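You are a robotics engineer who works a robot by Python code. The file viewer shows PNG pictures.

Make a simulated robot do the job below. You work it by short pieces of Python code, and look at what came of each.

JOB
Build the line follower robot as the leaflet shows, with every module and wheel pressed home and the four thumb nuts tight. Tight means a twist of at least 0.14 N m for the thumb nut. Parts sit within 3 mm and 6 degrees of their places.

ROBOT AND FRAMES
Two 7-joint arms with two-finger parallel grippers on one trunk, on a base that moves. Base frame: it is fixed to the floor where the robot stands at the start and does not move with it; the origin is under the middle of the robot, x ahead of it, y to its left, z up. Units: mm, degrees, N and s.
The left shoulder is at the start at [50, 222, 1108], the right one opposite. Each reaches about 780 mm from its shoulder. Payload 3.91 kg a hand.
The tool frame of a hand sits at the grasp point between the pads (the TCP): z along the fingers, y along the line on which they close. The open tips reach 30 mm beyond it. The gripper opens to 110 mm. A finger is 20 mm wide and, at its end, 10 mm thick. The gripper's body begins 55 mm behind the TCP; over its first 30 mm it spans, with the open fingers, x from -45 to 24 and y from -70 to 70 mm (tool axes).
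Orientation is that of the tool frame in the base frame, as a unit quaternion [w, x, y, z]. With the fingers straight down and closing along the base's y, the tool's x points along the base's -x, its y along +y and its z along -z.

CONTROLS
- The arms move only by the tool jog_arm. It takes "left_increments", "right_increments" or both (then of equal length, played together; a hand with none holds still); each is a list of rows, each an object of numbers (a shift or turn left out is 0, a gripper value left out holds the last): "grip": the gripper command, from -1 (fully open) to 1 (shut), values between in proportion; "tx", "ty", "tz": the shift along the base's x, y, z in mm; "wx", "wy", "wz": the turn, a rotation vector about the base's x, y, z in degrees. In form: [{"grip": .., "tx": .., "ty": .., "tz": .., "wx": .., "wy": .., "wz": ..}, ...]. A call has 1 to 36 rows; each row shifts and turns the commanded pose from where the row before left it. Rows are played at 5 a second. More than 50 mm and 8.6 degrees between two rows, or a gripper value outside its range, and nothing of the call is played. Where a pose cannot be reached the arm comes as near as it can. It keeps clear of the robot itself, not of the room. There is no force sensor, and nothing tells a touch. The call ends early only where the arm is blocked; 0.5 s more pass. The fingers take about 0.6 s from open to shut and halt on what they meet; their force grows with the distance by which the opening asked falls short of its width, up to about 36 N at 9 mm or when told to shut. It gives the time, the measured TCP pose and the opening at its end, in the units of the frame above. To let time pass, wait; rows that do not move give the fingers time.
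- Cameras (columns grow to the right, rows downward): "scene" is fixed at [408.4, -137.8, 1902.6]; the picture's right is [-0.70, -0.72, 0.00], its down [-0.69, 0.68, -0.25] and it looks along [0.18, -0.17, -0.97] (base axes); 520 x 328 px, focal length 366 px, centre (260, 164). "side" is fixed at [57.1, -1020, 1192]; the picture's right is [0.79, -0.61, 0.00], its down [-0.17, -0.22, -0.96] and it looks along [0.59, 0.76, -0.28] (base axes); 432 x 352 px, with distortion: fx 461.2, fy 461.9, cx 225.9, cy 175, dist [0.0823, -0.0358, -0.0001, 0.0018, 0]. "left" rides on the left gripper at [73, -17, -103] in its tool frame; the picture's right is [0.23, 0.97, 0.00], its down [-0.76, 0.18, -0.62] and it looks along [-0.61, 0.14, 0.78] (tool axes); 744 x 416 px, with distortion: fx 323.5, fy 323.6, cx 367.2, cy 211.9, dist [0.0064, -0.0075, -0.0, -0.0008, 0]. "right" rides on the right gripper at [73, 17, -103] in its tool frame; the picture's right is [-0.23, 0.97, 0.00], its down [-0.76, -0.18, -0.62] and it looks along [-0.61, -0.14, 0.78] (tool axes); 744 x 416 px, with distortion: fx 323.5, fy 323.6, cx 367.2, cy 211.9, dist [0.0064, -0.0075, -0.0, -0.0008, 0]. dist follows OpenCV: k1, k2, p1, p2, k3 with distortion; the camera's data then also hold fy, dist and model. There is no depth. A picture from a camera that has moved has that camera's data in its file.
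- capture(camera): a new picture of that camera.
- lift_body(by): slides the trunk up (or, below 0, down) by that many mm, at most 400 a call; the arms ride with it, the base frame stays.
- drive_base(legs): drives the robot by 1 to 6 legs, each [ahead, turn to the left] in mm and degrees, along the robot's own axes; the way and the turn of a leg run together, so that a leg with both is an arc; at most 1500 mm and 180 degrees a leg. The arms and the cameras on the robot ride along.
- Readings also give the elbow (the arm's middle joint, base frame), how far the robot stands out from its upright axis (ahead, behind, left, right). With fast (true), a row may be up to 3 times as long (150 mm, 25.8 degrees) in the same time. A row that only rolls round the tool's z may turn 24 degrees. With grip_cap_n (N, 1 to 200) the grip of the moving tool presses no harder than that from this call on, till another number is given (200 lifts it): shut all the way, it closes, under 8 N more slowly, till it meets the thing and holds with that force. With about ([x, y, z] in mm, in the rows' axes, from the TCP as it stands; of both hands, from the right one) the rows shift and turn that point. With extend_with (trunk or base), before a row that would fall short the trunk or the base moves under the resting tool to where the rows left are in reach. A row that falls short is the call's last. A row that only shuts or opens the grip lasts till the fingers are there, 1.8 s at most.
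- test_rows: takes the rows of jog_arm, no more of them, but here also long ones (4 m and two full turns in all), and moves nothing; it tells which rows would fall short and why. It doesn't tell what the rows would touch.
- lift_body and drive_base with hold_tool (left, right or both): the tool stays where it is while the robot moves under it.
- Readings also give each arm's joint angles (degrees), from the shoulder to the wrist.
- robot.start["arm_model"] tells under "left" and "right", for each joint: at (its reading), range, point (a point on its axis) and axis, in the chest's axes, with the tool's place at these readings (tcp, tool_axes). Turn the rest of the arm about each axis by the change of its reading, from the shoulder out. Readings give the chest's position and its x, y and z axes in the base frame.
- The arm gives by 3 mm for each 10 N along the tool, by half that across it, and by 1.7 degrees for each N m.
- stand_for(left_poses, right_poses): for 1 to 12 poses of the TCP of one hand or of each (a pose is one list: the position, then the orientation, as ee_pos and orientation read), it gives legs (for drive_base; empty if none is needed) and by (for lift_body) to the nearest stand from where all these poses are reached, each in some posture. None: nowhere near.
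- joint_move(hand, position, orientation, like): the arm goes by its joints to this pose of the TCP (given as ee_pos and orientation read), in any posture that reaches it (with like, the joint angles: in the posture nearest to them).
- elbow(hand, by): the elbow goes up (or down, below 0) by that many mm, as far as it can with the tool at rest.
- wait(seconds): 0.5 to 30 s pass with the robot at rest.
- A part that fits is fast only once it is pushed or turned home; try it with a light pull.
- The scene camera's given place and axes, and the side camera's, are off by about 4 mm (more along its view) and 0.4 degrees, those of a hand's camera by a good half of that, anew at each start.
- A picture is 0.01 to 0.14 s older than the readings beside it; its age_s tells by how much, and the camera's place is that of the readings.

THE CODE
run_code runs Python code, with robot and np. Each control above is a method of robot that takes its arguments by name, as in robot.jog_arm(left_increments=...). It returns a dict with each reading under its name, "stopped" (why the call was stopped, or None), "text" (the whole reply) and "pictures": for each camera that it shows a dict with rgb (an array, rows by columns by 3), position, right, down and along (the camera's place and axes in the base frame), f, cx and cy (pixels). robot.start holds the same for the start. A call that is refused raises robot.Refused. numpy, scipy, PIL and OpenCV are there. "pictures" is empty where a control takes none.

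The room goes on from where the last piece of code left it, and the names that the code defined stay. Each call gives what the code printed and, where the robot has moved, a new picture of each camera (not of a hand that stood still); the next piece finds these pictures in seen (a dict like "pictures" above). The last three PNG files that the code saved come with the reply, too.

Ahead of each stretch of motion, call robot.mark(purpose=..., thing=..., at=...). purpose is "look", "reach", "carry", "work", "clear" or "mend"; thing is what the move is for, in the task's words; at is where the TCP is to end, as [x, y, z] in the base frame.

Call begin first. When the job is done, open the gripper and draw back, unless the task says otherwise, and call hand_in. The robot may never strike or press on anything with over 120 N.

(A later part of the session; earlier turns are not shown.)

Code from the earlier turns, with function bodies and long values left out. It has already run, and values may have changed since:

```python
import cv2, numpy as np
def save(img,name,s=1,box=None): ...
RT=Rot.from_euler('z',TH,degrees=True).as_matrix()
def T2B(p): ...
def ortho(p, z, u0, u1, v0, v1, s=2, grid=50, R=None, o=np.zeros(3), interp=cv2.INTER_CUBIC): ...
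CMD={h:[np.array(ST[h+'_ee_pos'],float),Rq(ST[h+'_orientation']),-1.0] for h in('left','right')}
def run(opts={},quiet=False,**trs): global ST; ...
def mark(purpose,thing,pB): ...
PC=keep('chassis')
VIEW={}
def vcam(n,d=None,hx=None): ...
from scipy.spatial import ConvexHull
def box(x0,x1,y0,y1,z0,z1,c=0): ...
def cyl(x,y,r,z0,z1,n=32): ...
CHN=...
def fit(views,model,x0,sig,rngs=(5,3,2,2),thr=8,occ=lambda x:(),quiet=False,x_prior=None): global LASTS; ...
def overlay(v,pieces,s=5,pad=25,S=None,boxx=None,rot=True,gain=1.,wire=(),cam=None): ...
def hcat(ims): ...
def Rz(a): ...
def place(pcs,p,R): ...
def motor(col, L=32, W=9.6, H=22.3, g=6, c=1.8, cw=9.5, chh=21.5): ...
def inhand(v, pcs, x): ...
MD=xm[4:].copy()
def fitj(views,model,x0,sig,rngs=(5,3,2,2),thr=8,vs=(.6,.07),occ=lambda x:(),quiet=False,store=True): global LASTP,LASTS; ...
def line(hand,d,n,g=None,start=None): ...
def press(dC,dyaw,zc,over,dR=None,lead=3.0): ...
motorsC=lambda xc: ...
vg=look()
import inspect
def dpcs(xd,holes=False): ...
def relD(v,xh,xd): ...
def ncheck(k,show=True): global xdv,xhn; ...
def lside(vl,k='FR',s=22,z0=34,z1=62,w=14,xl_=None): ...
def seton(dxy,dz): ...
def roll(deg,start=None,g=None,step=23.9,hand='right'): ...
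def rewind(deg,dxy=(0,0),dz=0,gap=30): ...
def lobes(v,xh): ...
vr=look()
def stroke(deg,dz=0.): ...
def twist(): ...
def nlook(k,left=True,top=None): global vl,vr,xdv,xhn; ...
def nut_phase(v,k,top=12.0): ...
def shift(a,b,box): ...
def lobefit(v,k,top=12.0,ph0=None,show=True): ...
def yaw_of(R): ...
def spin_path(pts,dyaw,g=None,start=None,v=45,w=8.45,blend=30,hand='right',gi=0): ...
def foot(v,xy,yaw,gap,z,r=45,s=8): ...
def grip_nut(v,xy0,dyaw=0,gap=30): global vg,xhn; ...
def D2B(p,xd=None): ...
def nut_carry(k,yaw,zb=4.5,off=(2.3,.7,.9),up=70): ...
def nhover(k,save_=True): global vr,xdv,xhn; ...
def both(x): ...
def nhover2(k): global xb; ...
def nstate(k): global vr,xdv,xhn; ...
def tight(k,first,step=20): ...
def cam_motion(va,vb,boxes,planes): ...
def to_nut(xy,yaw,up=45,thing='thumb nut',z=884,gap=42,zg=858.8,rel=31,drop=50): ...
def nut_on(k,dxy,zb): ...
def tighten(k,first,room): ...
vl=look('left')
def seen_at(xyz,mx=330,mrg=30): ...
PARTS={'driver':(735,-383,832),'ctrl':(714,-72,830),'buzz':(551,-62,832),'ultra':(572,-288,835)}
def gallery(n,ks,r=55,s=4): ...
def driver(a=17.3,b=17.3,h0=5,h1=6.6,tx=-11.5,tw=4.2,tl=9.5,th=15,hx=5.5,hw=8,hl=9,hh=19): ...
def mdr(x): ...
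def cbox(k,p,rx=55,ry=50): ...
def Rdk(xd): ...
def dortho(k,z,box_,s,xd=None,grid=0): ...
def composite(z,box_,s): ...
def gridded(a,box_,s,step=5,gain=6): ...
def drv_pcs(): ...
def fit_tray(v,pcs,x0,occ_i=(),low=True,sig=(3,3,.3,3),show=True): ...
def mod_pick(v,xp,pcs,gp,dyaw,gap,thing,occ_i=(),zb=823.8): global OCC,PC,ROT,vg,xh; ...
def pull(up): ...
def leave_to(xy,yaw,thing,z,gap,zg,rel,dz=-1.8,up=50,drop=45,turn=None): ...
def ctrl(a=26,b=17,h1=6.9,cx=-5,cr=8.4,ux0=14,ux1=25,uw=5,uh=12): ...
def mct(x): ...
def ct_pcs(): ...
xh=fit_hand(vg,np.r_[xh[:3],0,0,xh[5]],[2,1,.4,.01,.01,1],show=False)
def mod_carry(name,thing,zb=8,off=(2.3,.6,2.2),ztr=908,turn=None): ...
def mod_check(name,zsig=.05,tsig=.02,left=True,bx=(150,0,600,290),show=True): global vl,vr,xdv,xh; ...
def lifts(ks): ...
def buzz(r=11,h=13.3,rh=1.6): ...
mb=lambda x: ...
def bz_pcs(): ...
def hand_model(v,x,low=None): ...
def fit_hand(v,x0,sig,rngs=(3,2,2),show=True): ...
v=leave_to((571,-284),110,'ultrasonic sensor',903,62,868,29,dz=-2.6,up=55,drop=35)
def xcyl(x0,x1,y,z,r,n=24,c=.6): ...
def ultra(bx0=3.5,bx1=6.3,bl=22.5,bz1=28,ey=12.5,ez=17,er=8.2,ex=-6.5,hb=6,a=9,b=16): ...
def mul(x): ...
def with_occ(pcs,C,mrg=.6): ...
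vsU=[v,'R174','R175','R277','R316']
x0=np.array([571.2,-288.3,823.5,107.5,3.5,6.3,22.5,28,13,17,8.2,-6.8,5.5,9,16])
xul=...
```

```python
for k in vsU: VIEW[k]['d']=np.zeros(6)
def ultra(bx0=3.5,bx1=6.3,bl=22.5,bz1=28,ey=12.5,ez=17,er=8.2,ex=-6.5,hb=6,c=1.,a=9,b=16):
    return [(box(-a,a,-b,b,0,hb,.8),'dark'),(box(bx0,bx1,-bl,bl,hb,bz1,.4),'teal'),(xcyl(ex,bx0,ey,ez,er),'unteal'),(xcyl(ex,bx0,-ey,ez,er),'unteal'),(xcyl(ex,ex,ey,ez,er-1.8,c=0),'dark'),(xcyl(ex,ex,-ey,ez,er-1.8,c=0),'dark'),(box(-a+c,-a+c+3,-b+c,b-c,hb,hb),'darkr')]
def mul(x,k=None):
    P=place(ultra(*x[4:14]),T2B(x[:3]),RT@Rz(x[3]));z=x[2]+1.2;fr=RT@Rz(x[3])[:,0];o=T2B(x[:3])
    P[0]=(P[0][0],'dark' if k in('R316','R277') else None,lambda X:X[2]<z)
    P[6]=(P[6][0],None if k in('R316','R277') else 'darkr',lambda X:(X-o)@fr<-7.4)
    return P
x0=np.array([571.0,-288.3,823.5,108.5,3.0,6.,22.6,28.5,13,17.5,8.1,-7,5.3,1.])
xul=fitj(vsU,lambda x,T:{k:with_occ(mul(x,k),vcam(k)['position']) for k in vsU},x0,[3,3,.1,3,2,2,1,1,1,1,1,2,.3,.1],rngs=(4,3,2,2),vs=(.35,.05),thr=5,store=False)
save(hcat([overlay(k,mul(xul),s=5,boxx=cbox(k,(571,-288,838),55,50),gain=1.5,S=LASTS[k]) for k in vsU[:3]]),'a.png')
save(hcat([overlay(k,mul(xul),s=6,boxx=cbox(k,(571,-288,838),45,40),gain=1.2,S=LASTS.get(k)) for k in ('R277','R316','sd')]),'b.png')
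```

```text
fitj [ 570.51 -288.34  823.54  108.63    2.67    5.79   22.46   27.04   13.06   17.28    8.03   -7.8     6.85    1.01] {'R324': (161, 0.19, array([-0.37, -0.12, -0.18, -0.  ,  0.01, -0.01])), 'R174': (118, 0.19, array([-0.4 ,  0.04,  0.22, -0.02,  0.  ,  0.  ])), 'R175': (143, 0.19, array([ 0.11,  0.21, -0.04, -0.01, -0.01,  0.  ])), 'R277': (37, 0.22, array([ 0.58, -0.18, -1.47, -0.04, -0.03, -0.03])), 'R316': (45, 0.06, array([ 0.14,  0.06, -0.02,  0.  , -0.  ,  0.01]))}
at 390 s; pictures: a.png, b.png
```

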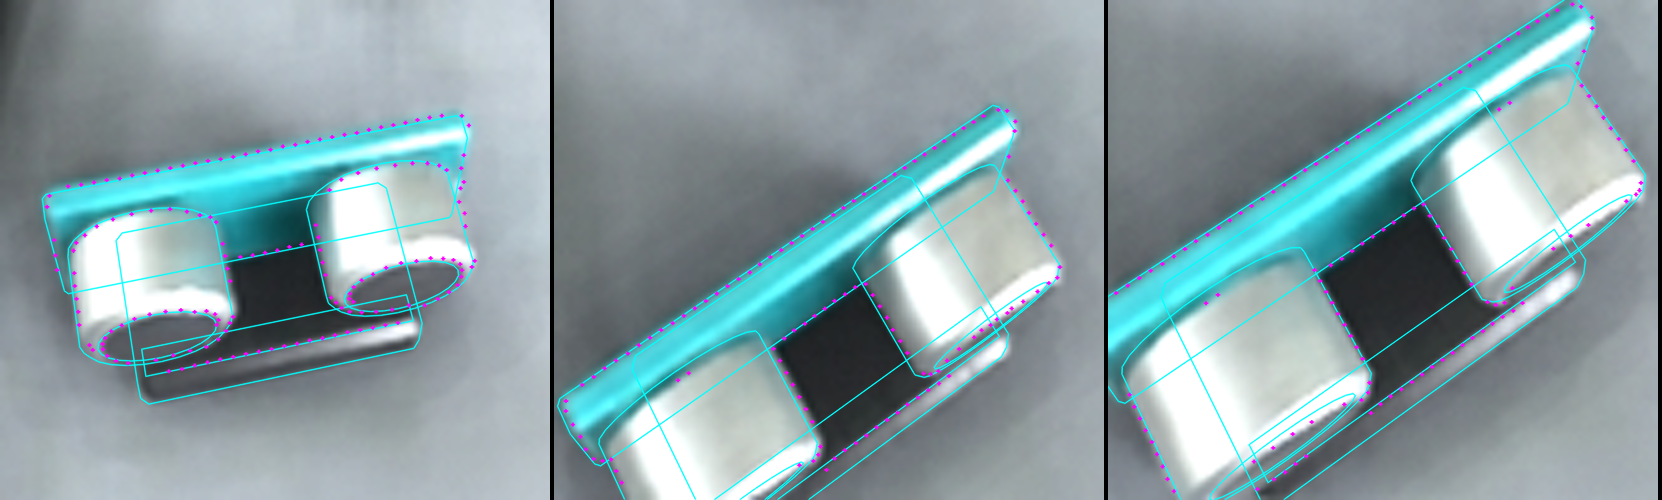

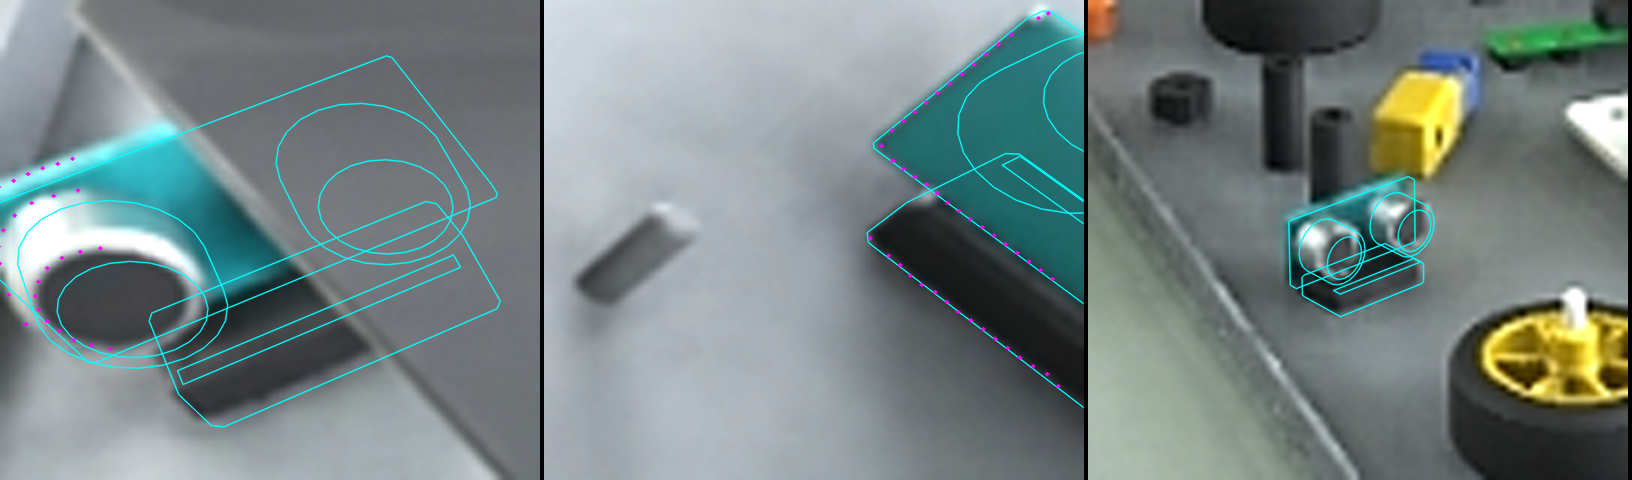

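```python
UL=xul[4:].copy();UL[:8]=[2.6,5.7,22.5,27.0,13.0,17.15,8.0,-7.75];UL[8]=6.9
def ul_pcs(): 
    P=ultra(*UL);P[0]=(P[0][0],None);return P
def ul_model(P,C,o,fr):
    P=list(P);P[6]=(P[6][0],'darkr',lambda X:(X-o)@fr<-7.4);return with_occ(P,C)
xp=fit([v],lambda x:ul_model(place(ul_pcs(),T2B(x[:3]),RT@Rz(x[3])),vcam(v)['position'],T2B(x[:3]),RT@Rz(x[3])[:,0]),xul[:4],[2,2,.02,2],rngs=(3,2,2),thr=5)
_hm=hand_model
def hand_model(v,x,low=None):
    if len(PC)!=7: return _hm(v,x)
    P=inhand(v,PC,x);o=P[0][0].mean(0);fr=P[1][0].mean(0)-P[4][0].mean(0)/2-P[5][0].mean(0)/2;fr[2]=0;fr/=np.linalg.norm(fr)
    return ul_model(P,vcam(v)['position'],o,fr)
mod_pick(v,xp,ul_pcs(),(3.0,0,12.5),0,54,'ultrasonic sensor',zb=823.5)
```

```text
fit [ 570.81 -288.02  823.55  108.81] {'R324': (160, 0.25)}
right T [ 569.09 -285.53  866.4 ] read-cmd [2.62 0.65 1.83] rot [0.   0.   0.38] gap 43.8 q [74.6, 125.2, -93.6, 127.5, 87.1, -71.8, -71.3]
fit [ 2.78 -0.12 42.92  0.01  0.78  0.56] {'R325': (142, 0.19)}
tcp [ 569.04 -285.4   866.45]
at 392 s; pictures: scene, right, side, a.png
```

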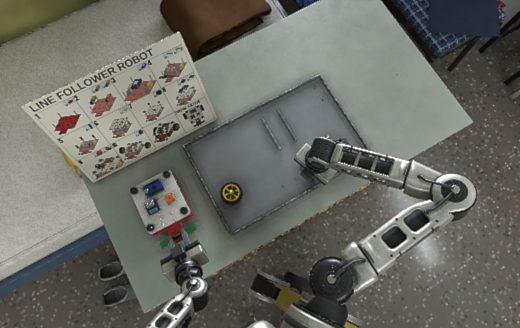

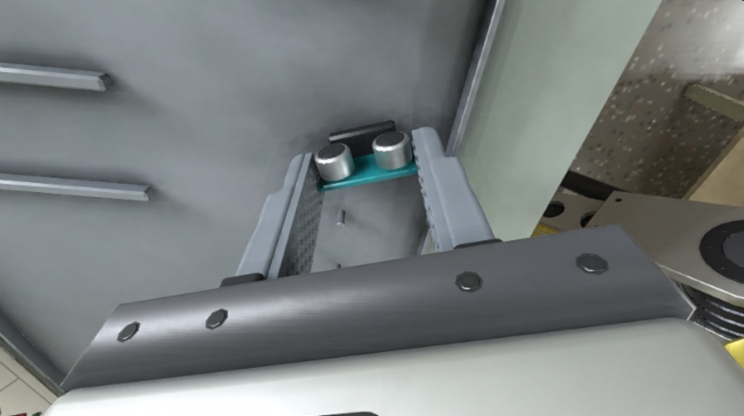

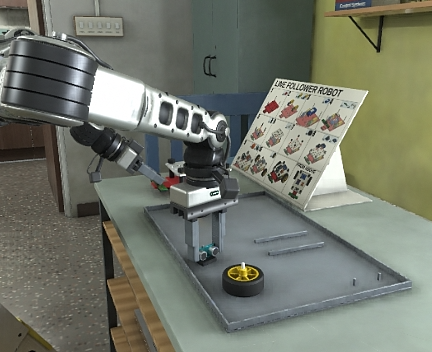

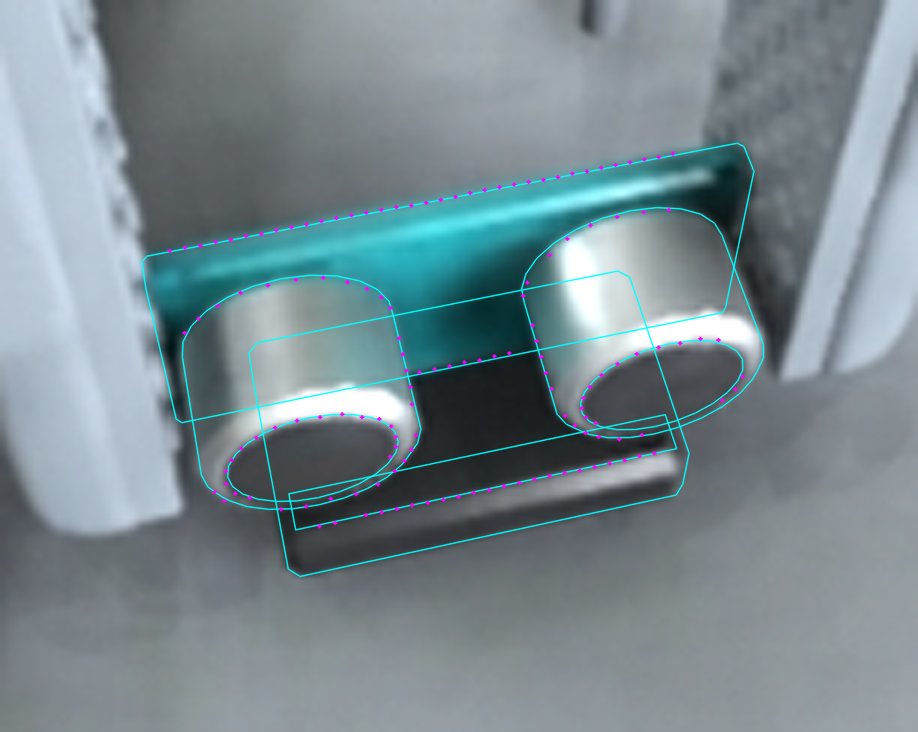

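```python
xh=fit_hand(vg,np.r_[xh[:3],0,0,xh[5]],[2,1,.05,.005,.005,1],show=False)
PY=0;DK=np.array([706.2,132.0,879.6,-1.8])
mod_carry('ultra','ultrasonic sensor',ztr=906,off=(3.,.9,2.6))
o,zb,e=mod_check('ultra',tsig=.005)
```

```text
fit [ 3.16  0.03 41.76  0.    0.    0.56] {'R325': (140, 0.14)}
every row is in reach 14 yaw -1.239901690466885
right T [653.48 134.03 929.3 ] read-cmd [3.99 1.24 2.54] rot [-0.13  0.1   0.2 ] gap 43.8 q [77.7, 39.1, -69.9, 92.1, 80.7, -102.5, 86.6]
fit [ 3.13  0.09 41.73  0.    0.    0.71] {'R326': (110, 0.24)}
fit [705.73 132.89 880.18  -1.83  -0.02   0.03] {'R326': (137, 0.06)}
part-seat [ 0.85 -1.04] bottom 7.57 angles [ 0.07 -0.04  0.1 ] tcp-cmd [3.37 0.78 2.76]
at 395 s; pictures: scene, right, side, a.png, b.png
```

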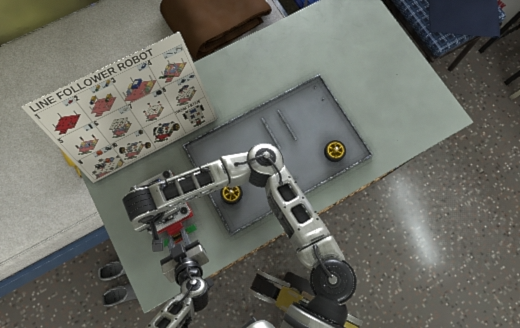

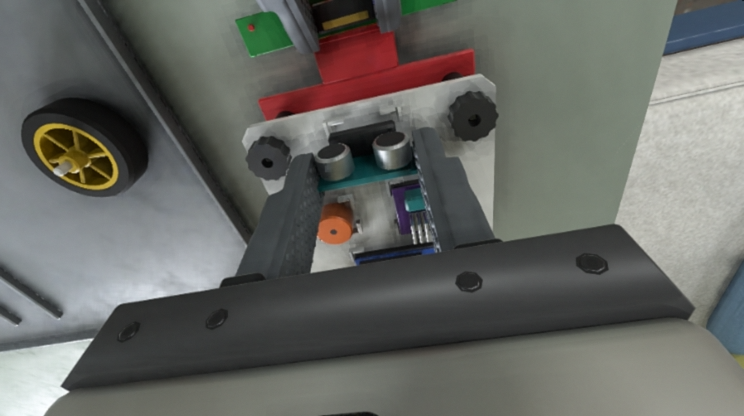

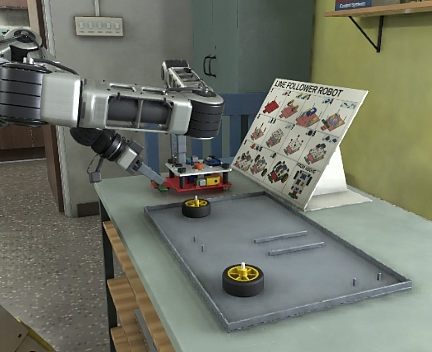

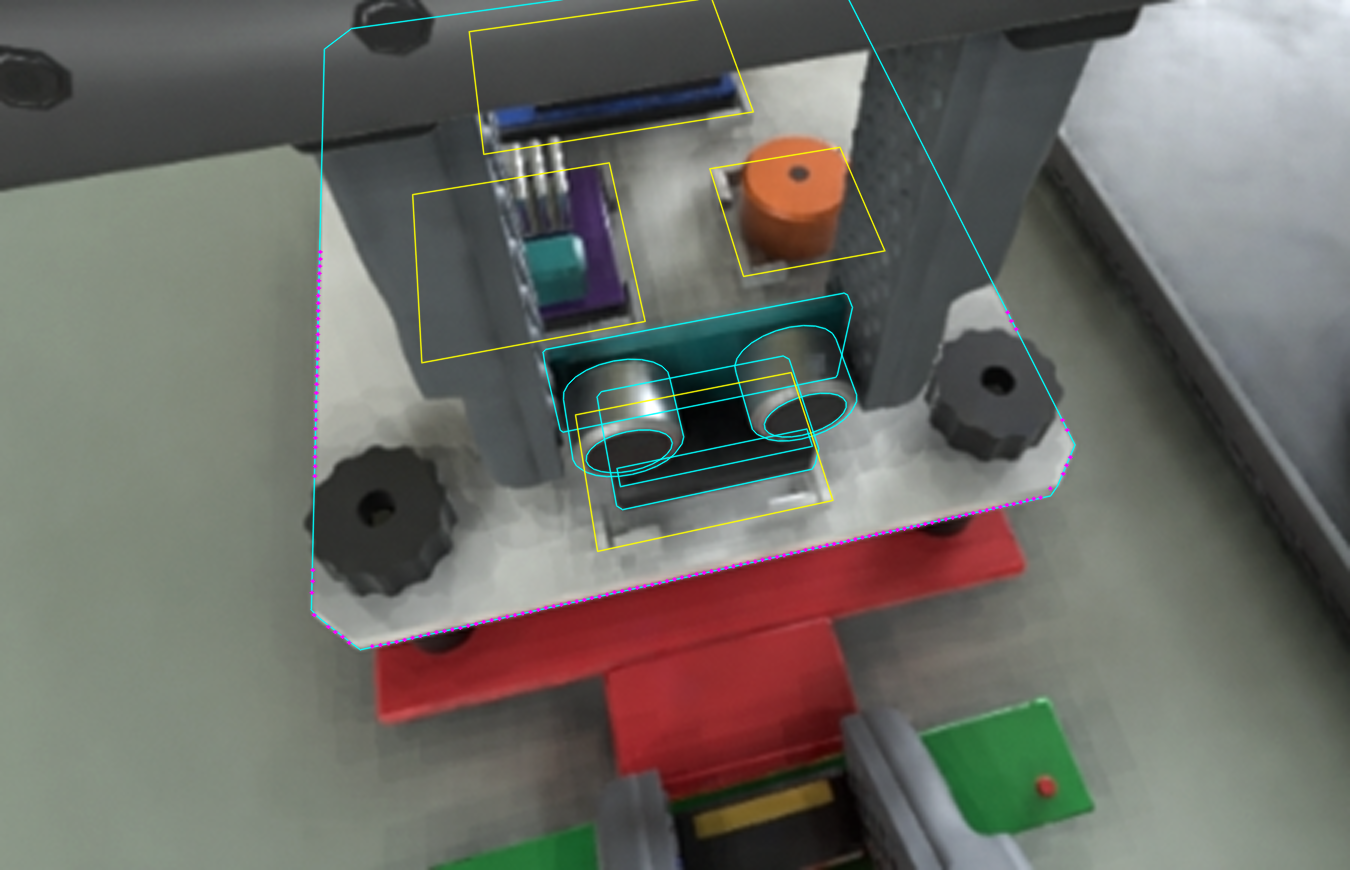

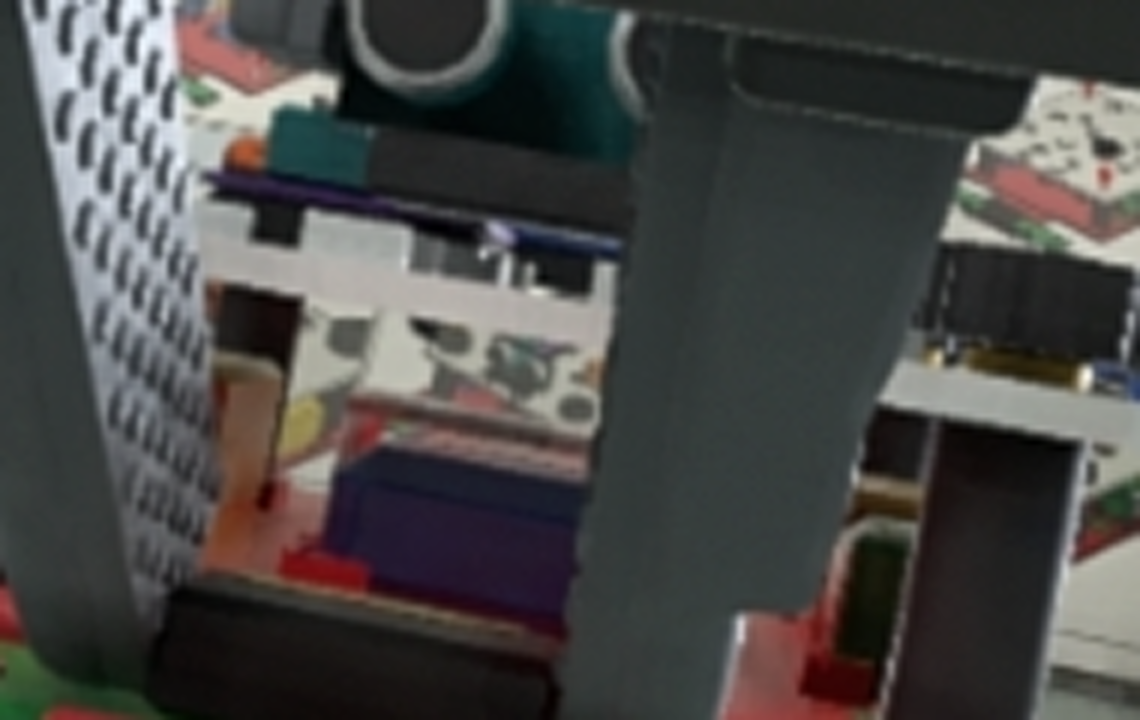

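```python
mark('work','ultrasonic sensor',CMD['right'][0]-[0,0,7])
press((-0.9,1.0),-0.1,7.0,8.3,lead=2.2)
o,zb,e=mod_check('ultra',zsig=.05,tsig=.3)
```

```text
right T [651.45 133.49 923.  ] read-cmd [ 2.82 -0.33 11.54] rot [-0.11 -0.01  0.53] gap 43.8 q [76.9, 38.8, -70.1, 91.8, 80.0, -101.9, 86.3]
fit [ 3.47  0.04 41.72  0.13  0.83  0.85] {'R328': (114, 0.19)}
fit [705.93 132.12 879.7   -1.87  -0.03   0.02] {'R328': (140, 0.07)}
part-seat [-0.47 -0.15] bottom 1.18 angles [ 0.21 -0.8   0.16] tcp-cmd [ 3.42  0.   11.17]
at 397 s; pictures: scene, right, side, a.png, b.png
```

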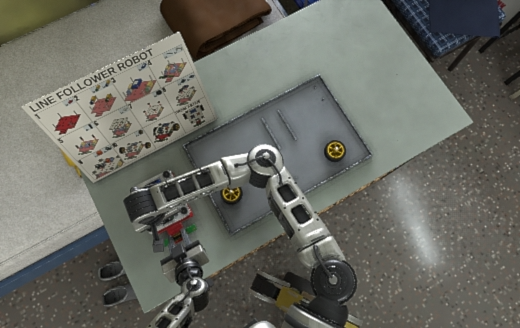

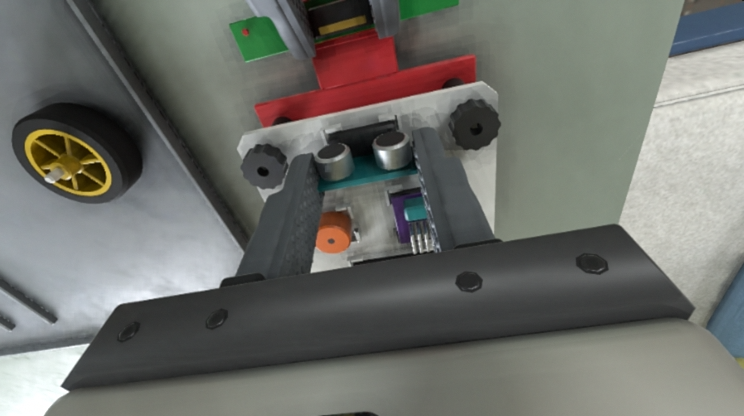

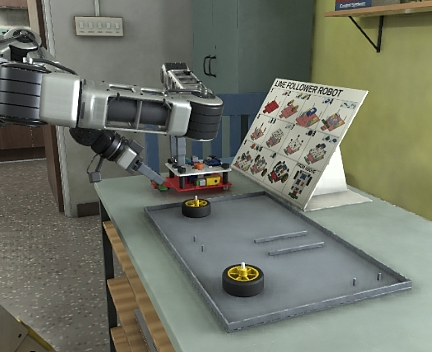

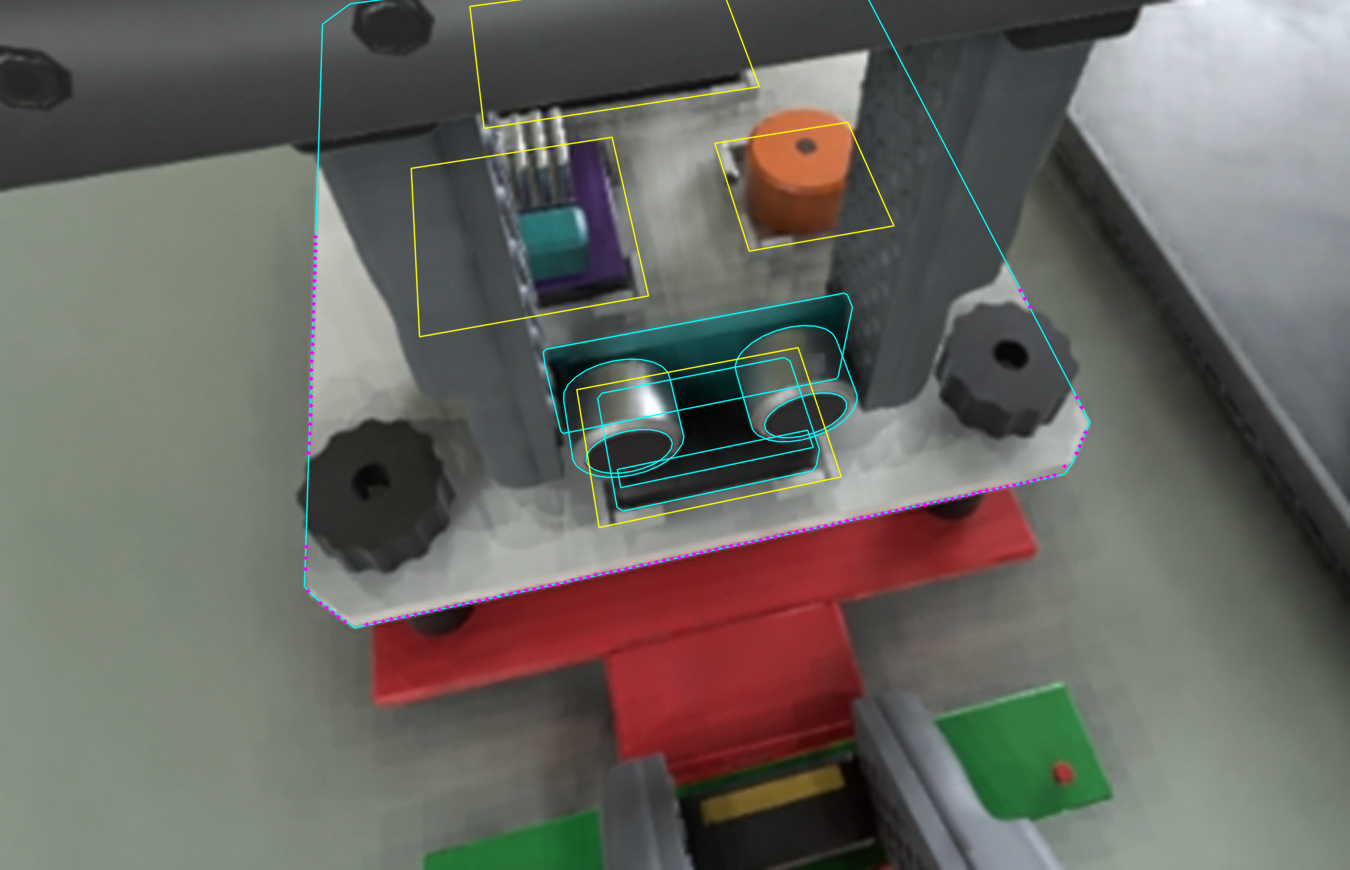

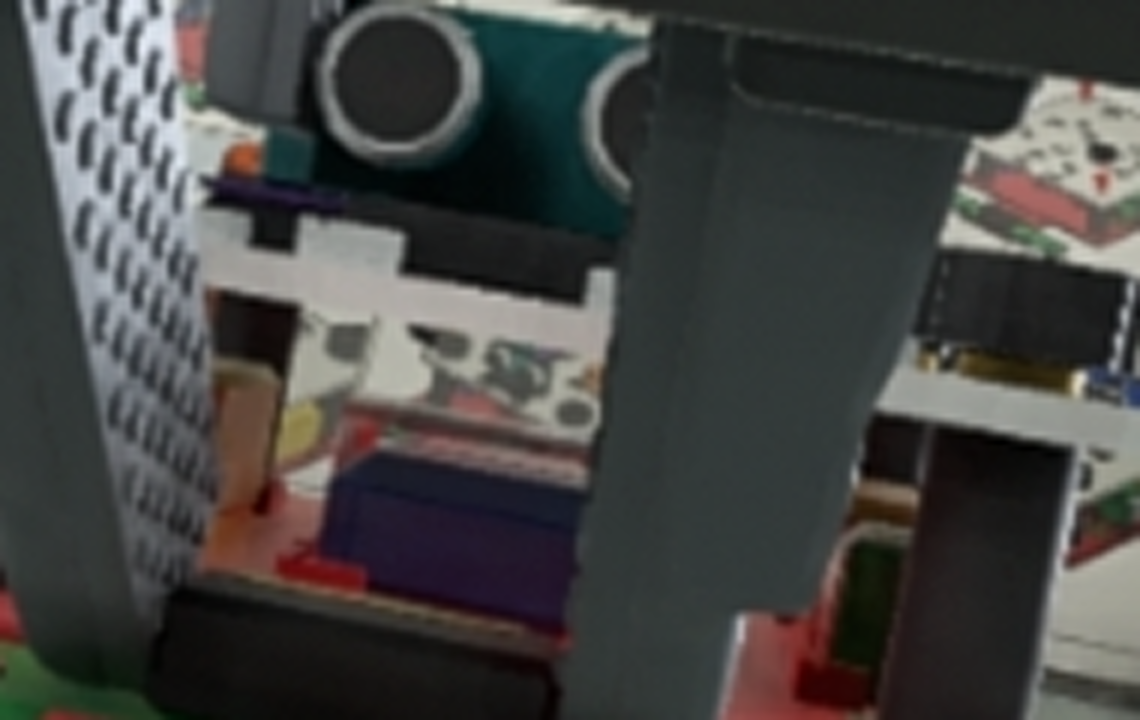

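```python
run(right=line('right',(0,0,10.6),3))
o,zb,e=mod_check('ultra',show=False)
vref='L327';lifts(['L329',vl])
print(shift('R328',vr,(240,135,295,195)),shift('R328',vr,(445,95,505,155)),shift('R328',vr,(315,125,415,190)))
```

```text
right T [651.73 134.81 921.6 ] read-cmd [ 3.1   0.98 -0.46] rot [-0.24  0.09  0.41] gap 43.8 q [77.0, 38.8, -70.0, 92.0, 80.1, -102.2, 86.5]
fit [ 3.47  0.06 41.7   0.13  0.83  0.82] {'R330': (111, 0.22)}
fit [706.03 132.04 878.91  -1.84  -0.05   0.02] {'R330': (140, 0.07)}
part-seat [-0.48 -0.08] bottom 1.2 angles [ 0.34 -0.9   0.16] tcp-cmd [ 3.59  0.05 -0.22]
L329 battery [ 0.42 -0.75] leaflet [ 0.59 -0.75] driver [ 1.44 -1.62] RLspacer [ 0.27 -0.44]
L331 battery [0.23 0.26] leaflet [-0.4   0.14] driver [ 1.37 -0.32] RLspacer [0.24 0.22]
[ 0.11 -0.18] [0.01 0.04] [0.04 0.05]
at 398 s; pictures: scene, side, b.png
```

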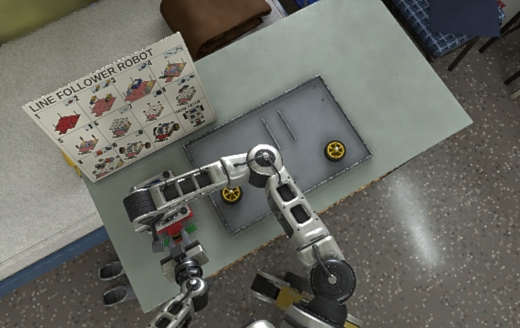

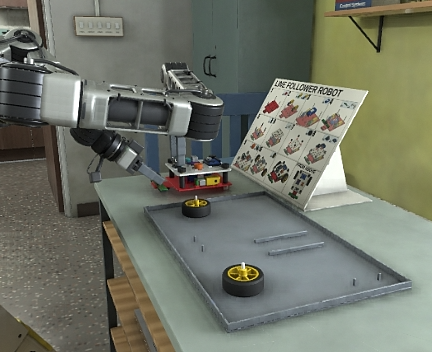

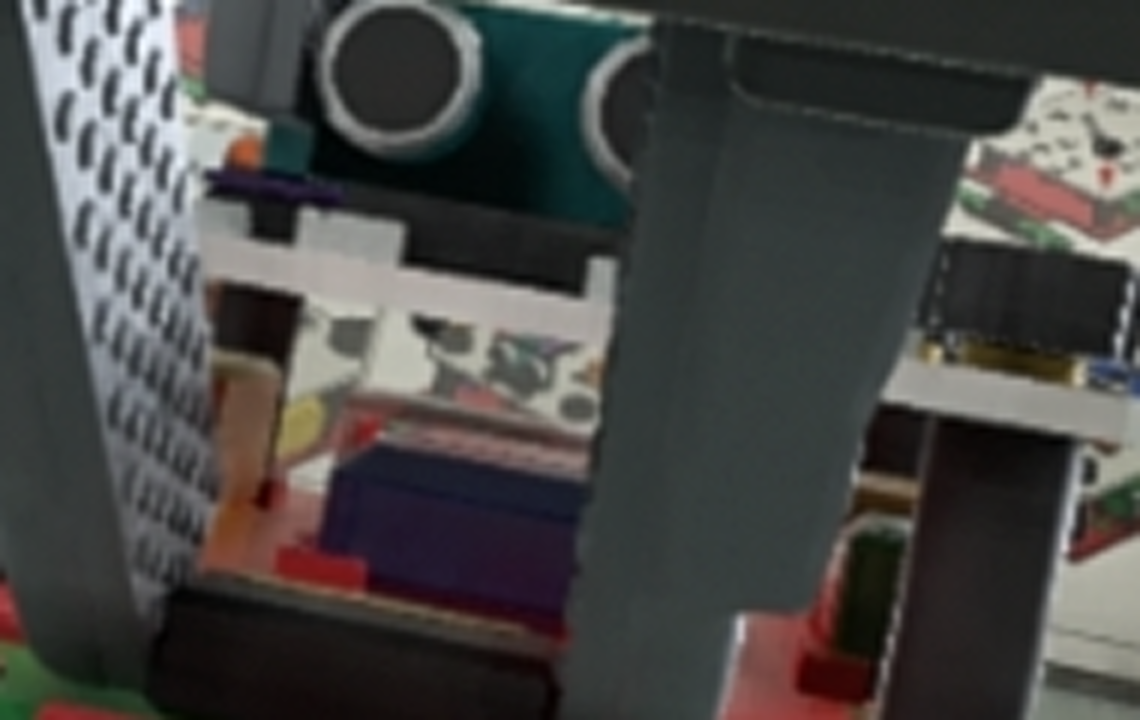

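```python
PARTS['w2']=(632,-55,845);PARTS['w1']=(591.5,-388,845)
print([s for s in seen_at(PARTS['w2'],mrg=60) if s[0][0]=='R']);print([s for s in seen_at(PARTS['w1'],mrg=60) if s[0][0]=='R'])
save(np.vstack([hcat([overlay(k,[],s=4,boxx=cbox(k,PARTS[n],85,70),gain=1.3) for k,n in row]) for row in((('R203','w2'),('R330','w2')),(('R262','w1'),('R277','w1')))]),'a.png')
save(hcat([overlay('L209',[],s=8,boxx=(0,20,110,120),gain=1.3),overlay('L198',[],s=8,boxx=(0,0,120,110),gain=1.3)]),'b.png')
save(hcat([overlay('R306',[],s=7,boxx=(630,50,744,200),gain=1.2),overlay('R257',[],s=6,boxx=(230,50,370,140),gain=1.2)]),'c.png')
```

```text
[('RC', 285, 116, 140), ('R130', 244, 633, 196), ('R197', 293, 677, 157), ('R234', 250, 170, 200), ('R280', 278, 651, 177), ('R326', 284, 76, 155), ('R328', 280, 69, 160), ('R330', 279, 69, 160)]
[('R120', 196, 508, 166), ('R121', 166, 534, 212), ('R180', 256, 669, 170), ('R262', 196, 365, 232), ('R277', 229, 652, 174)]
at 398 s; pictures: a.png, b.png, c.png
```

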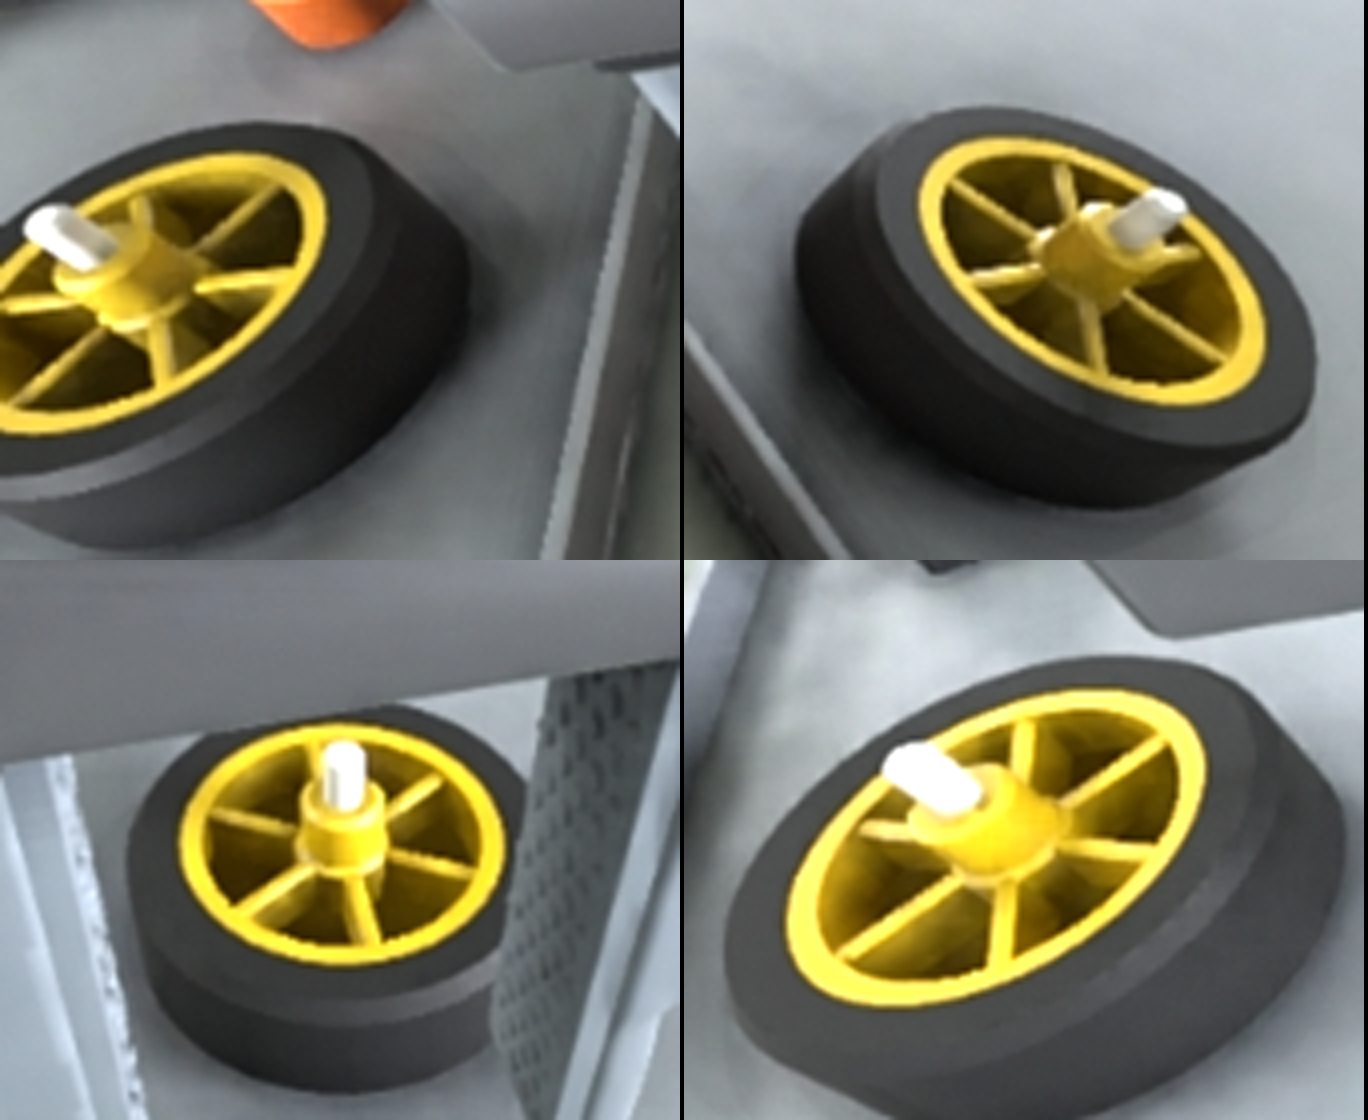

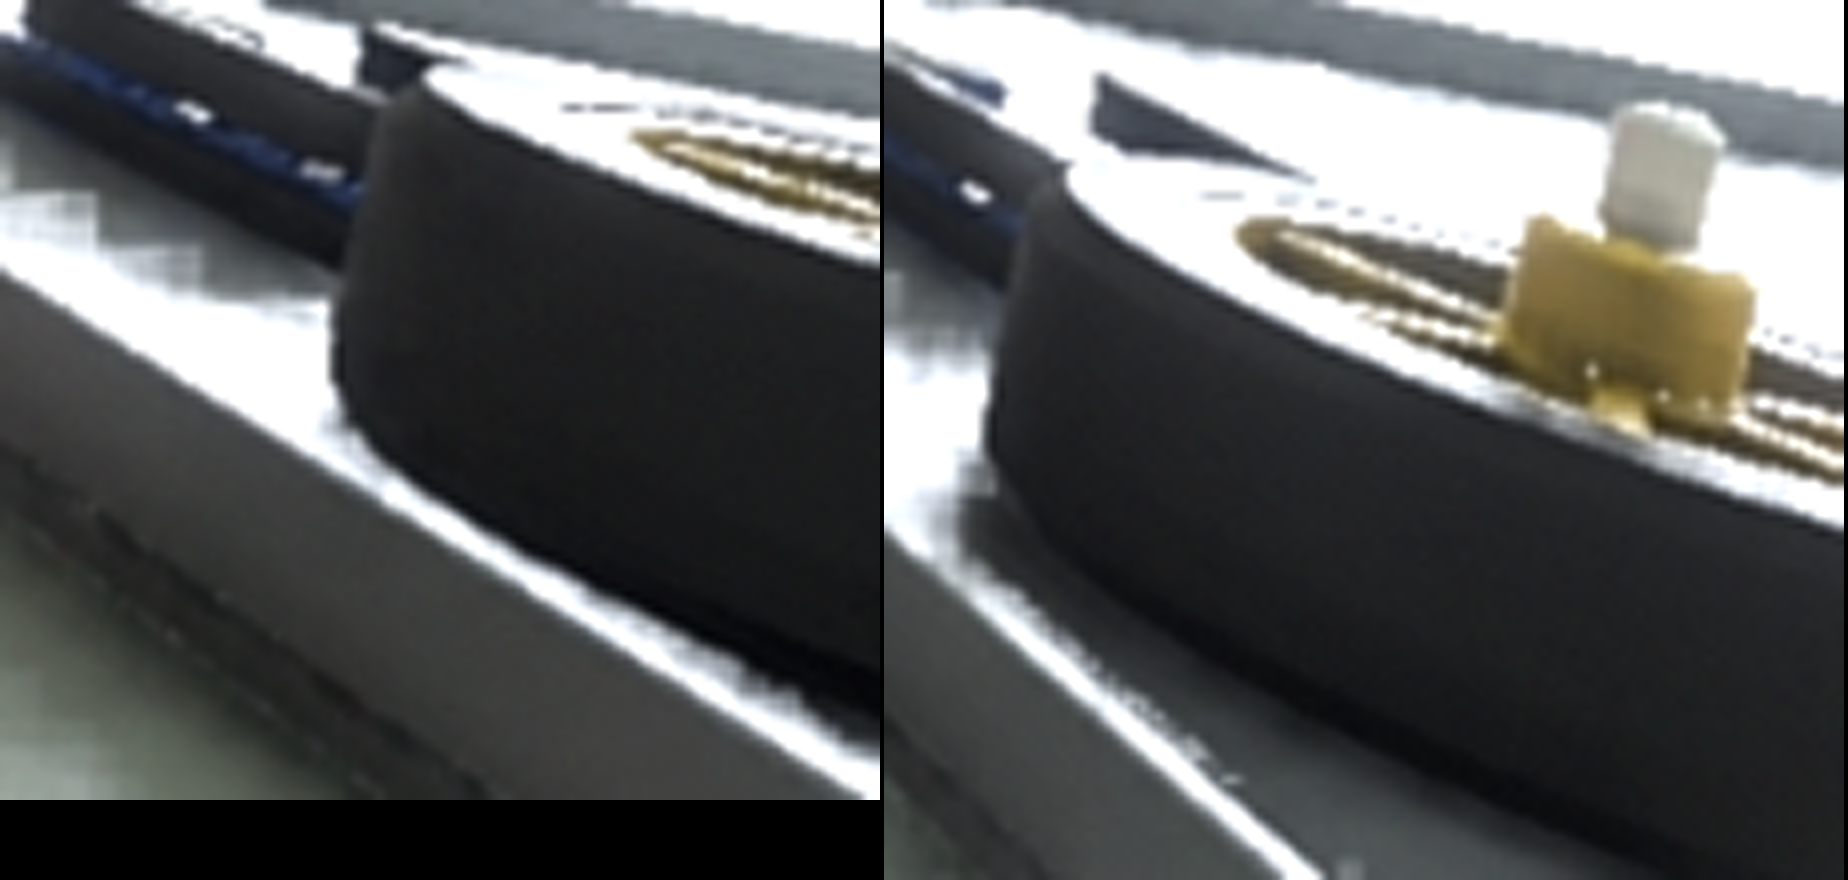

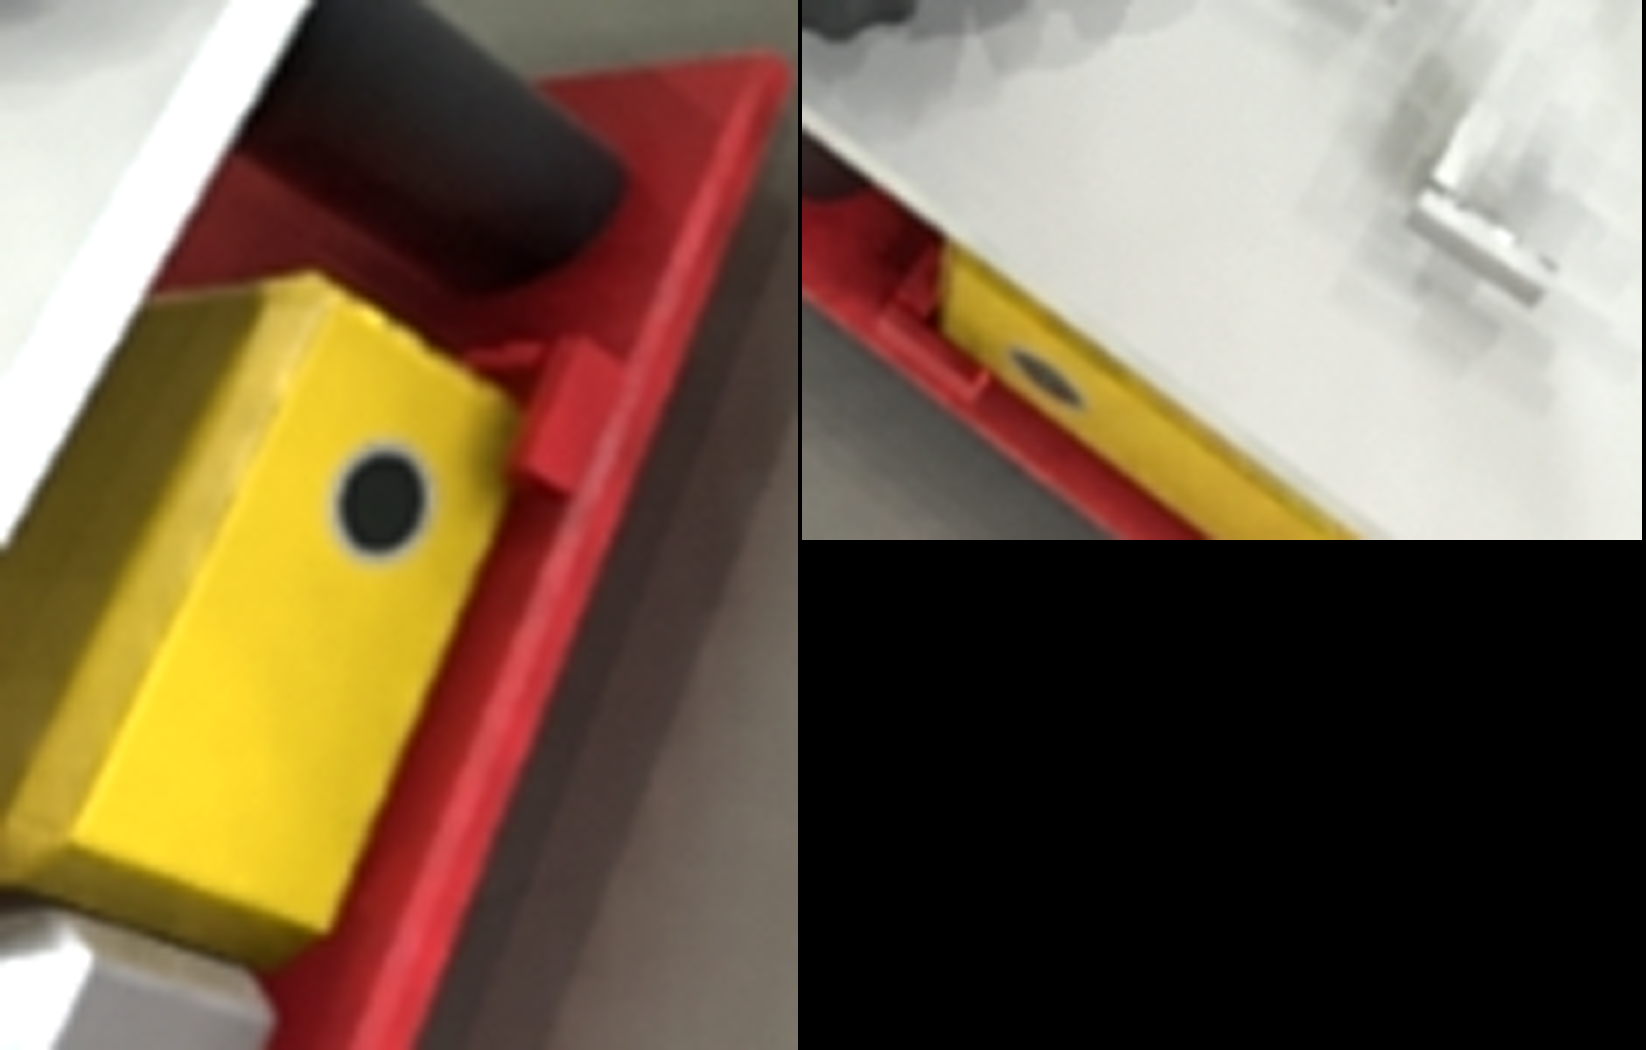

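```python
def wheel(r=32,w=23.5,c=2.,rr=23,hb=31.5,rb=6.,hp=40.5,rp=2.6):
    # own frame: z along the axle, 0 on the outer face, pin toward +z
    return [(np.vstack([cyl(0,0,r,c,w-c,48),cyl(0,0,r-c,0,w,48)]),'dark'),(cyl(0,0,rr,w,w,40),'yellow'),(cyl(0,0,rb,w,hb,20),None),(np.vstack([cyl(0,0,rp,hb,hp-.8,16),cyl(0,0,rp-.8,hp,hp,16)]),'bluech')]
CHN['bluech']=lambda r,g,b:b
def mw2(x):
    return {**{k:place(wheel(*x[5:]),T2B((x[0],x[1],x[4])),RT) for k in VW2},**{k:place(wheel(*x[5:]),T2B((x[2],x[3],x[4])),RT) for k in VW1}}
VW2=['R130','R197','R234','R280','R326','R330','L198'];VW1=['R120','R121','R180','R262','R277']
xw=fitj(VW2+VW1,lambda x,T:mw2(x),[632,-55,591.5,-388,823.5,32,23.5,2,23,31.5,6,40.5,2.6],[3,3,3,3,.1,1,1,.5,1,.5,.01,1,.4],rngs=(6,4,3,2,2),vs=(.7,.07),thr=6)
save(np.vstack([hcat([overlay(k,LASTP[k],s=4,boxx=cbox(k,PARTS[n],85,70),gain=1.3,S=LASTS[k]) for k,n in row]) for row in((('R234','w2'),('R330','w2')),(('R262','w1'),('R277','w1')))]),'a.png')
save(overlay('L198',LASTP['L198'],s=8,boxx=(0,0,120,110),gain=1.3,S=LASTS['L198']),'b.png')
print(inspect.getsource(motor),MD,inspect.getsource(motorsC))
```

```text
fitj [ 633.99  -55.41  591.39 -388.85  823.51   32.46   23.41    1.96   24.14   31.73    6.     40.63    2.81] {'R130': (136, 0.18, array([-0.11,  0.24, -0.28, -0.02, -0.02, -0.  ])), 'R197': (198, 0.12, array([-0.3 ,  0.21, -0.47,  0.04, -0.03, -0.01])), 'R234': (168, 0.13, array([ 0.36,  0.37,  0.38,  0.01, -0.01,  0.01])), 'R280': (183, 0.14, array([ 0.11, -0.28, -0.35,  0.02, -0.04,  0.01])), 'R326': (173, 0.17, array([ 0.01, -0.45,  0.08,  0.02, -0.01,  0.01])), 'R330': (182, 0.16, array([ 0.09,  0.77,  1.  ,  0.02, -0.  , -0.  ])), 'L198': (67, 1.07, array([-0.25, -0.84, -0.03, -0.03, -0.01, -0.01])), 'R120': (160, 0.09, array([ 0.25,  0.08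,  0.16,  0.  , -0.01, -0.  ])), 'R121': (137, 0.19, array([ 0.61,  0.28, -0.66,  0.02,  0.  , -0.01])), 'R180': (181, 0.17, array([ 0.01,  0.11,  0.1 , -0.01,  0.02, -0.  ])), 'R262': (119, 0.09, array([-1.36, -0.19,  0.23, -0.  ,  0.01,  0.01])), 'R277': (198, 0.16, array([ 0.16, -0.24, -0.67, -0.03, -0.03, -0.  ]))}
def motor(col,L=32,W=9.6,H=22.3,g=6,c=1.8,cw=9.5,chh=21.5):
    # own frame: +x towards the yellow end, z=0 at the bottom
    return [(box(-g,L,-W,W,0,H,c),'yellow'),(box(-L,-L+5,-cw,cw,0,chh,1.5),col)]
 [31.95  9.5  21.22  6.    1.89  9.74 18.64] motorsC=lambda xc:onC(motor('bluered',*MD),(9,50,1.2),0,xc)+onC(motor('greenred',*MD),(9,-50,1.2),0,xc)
at 398 s; pictures: a.png, b.png
```

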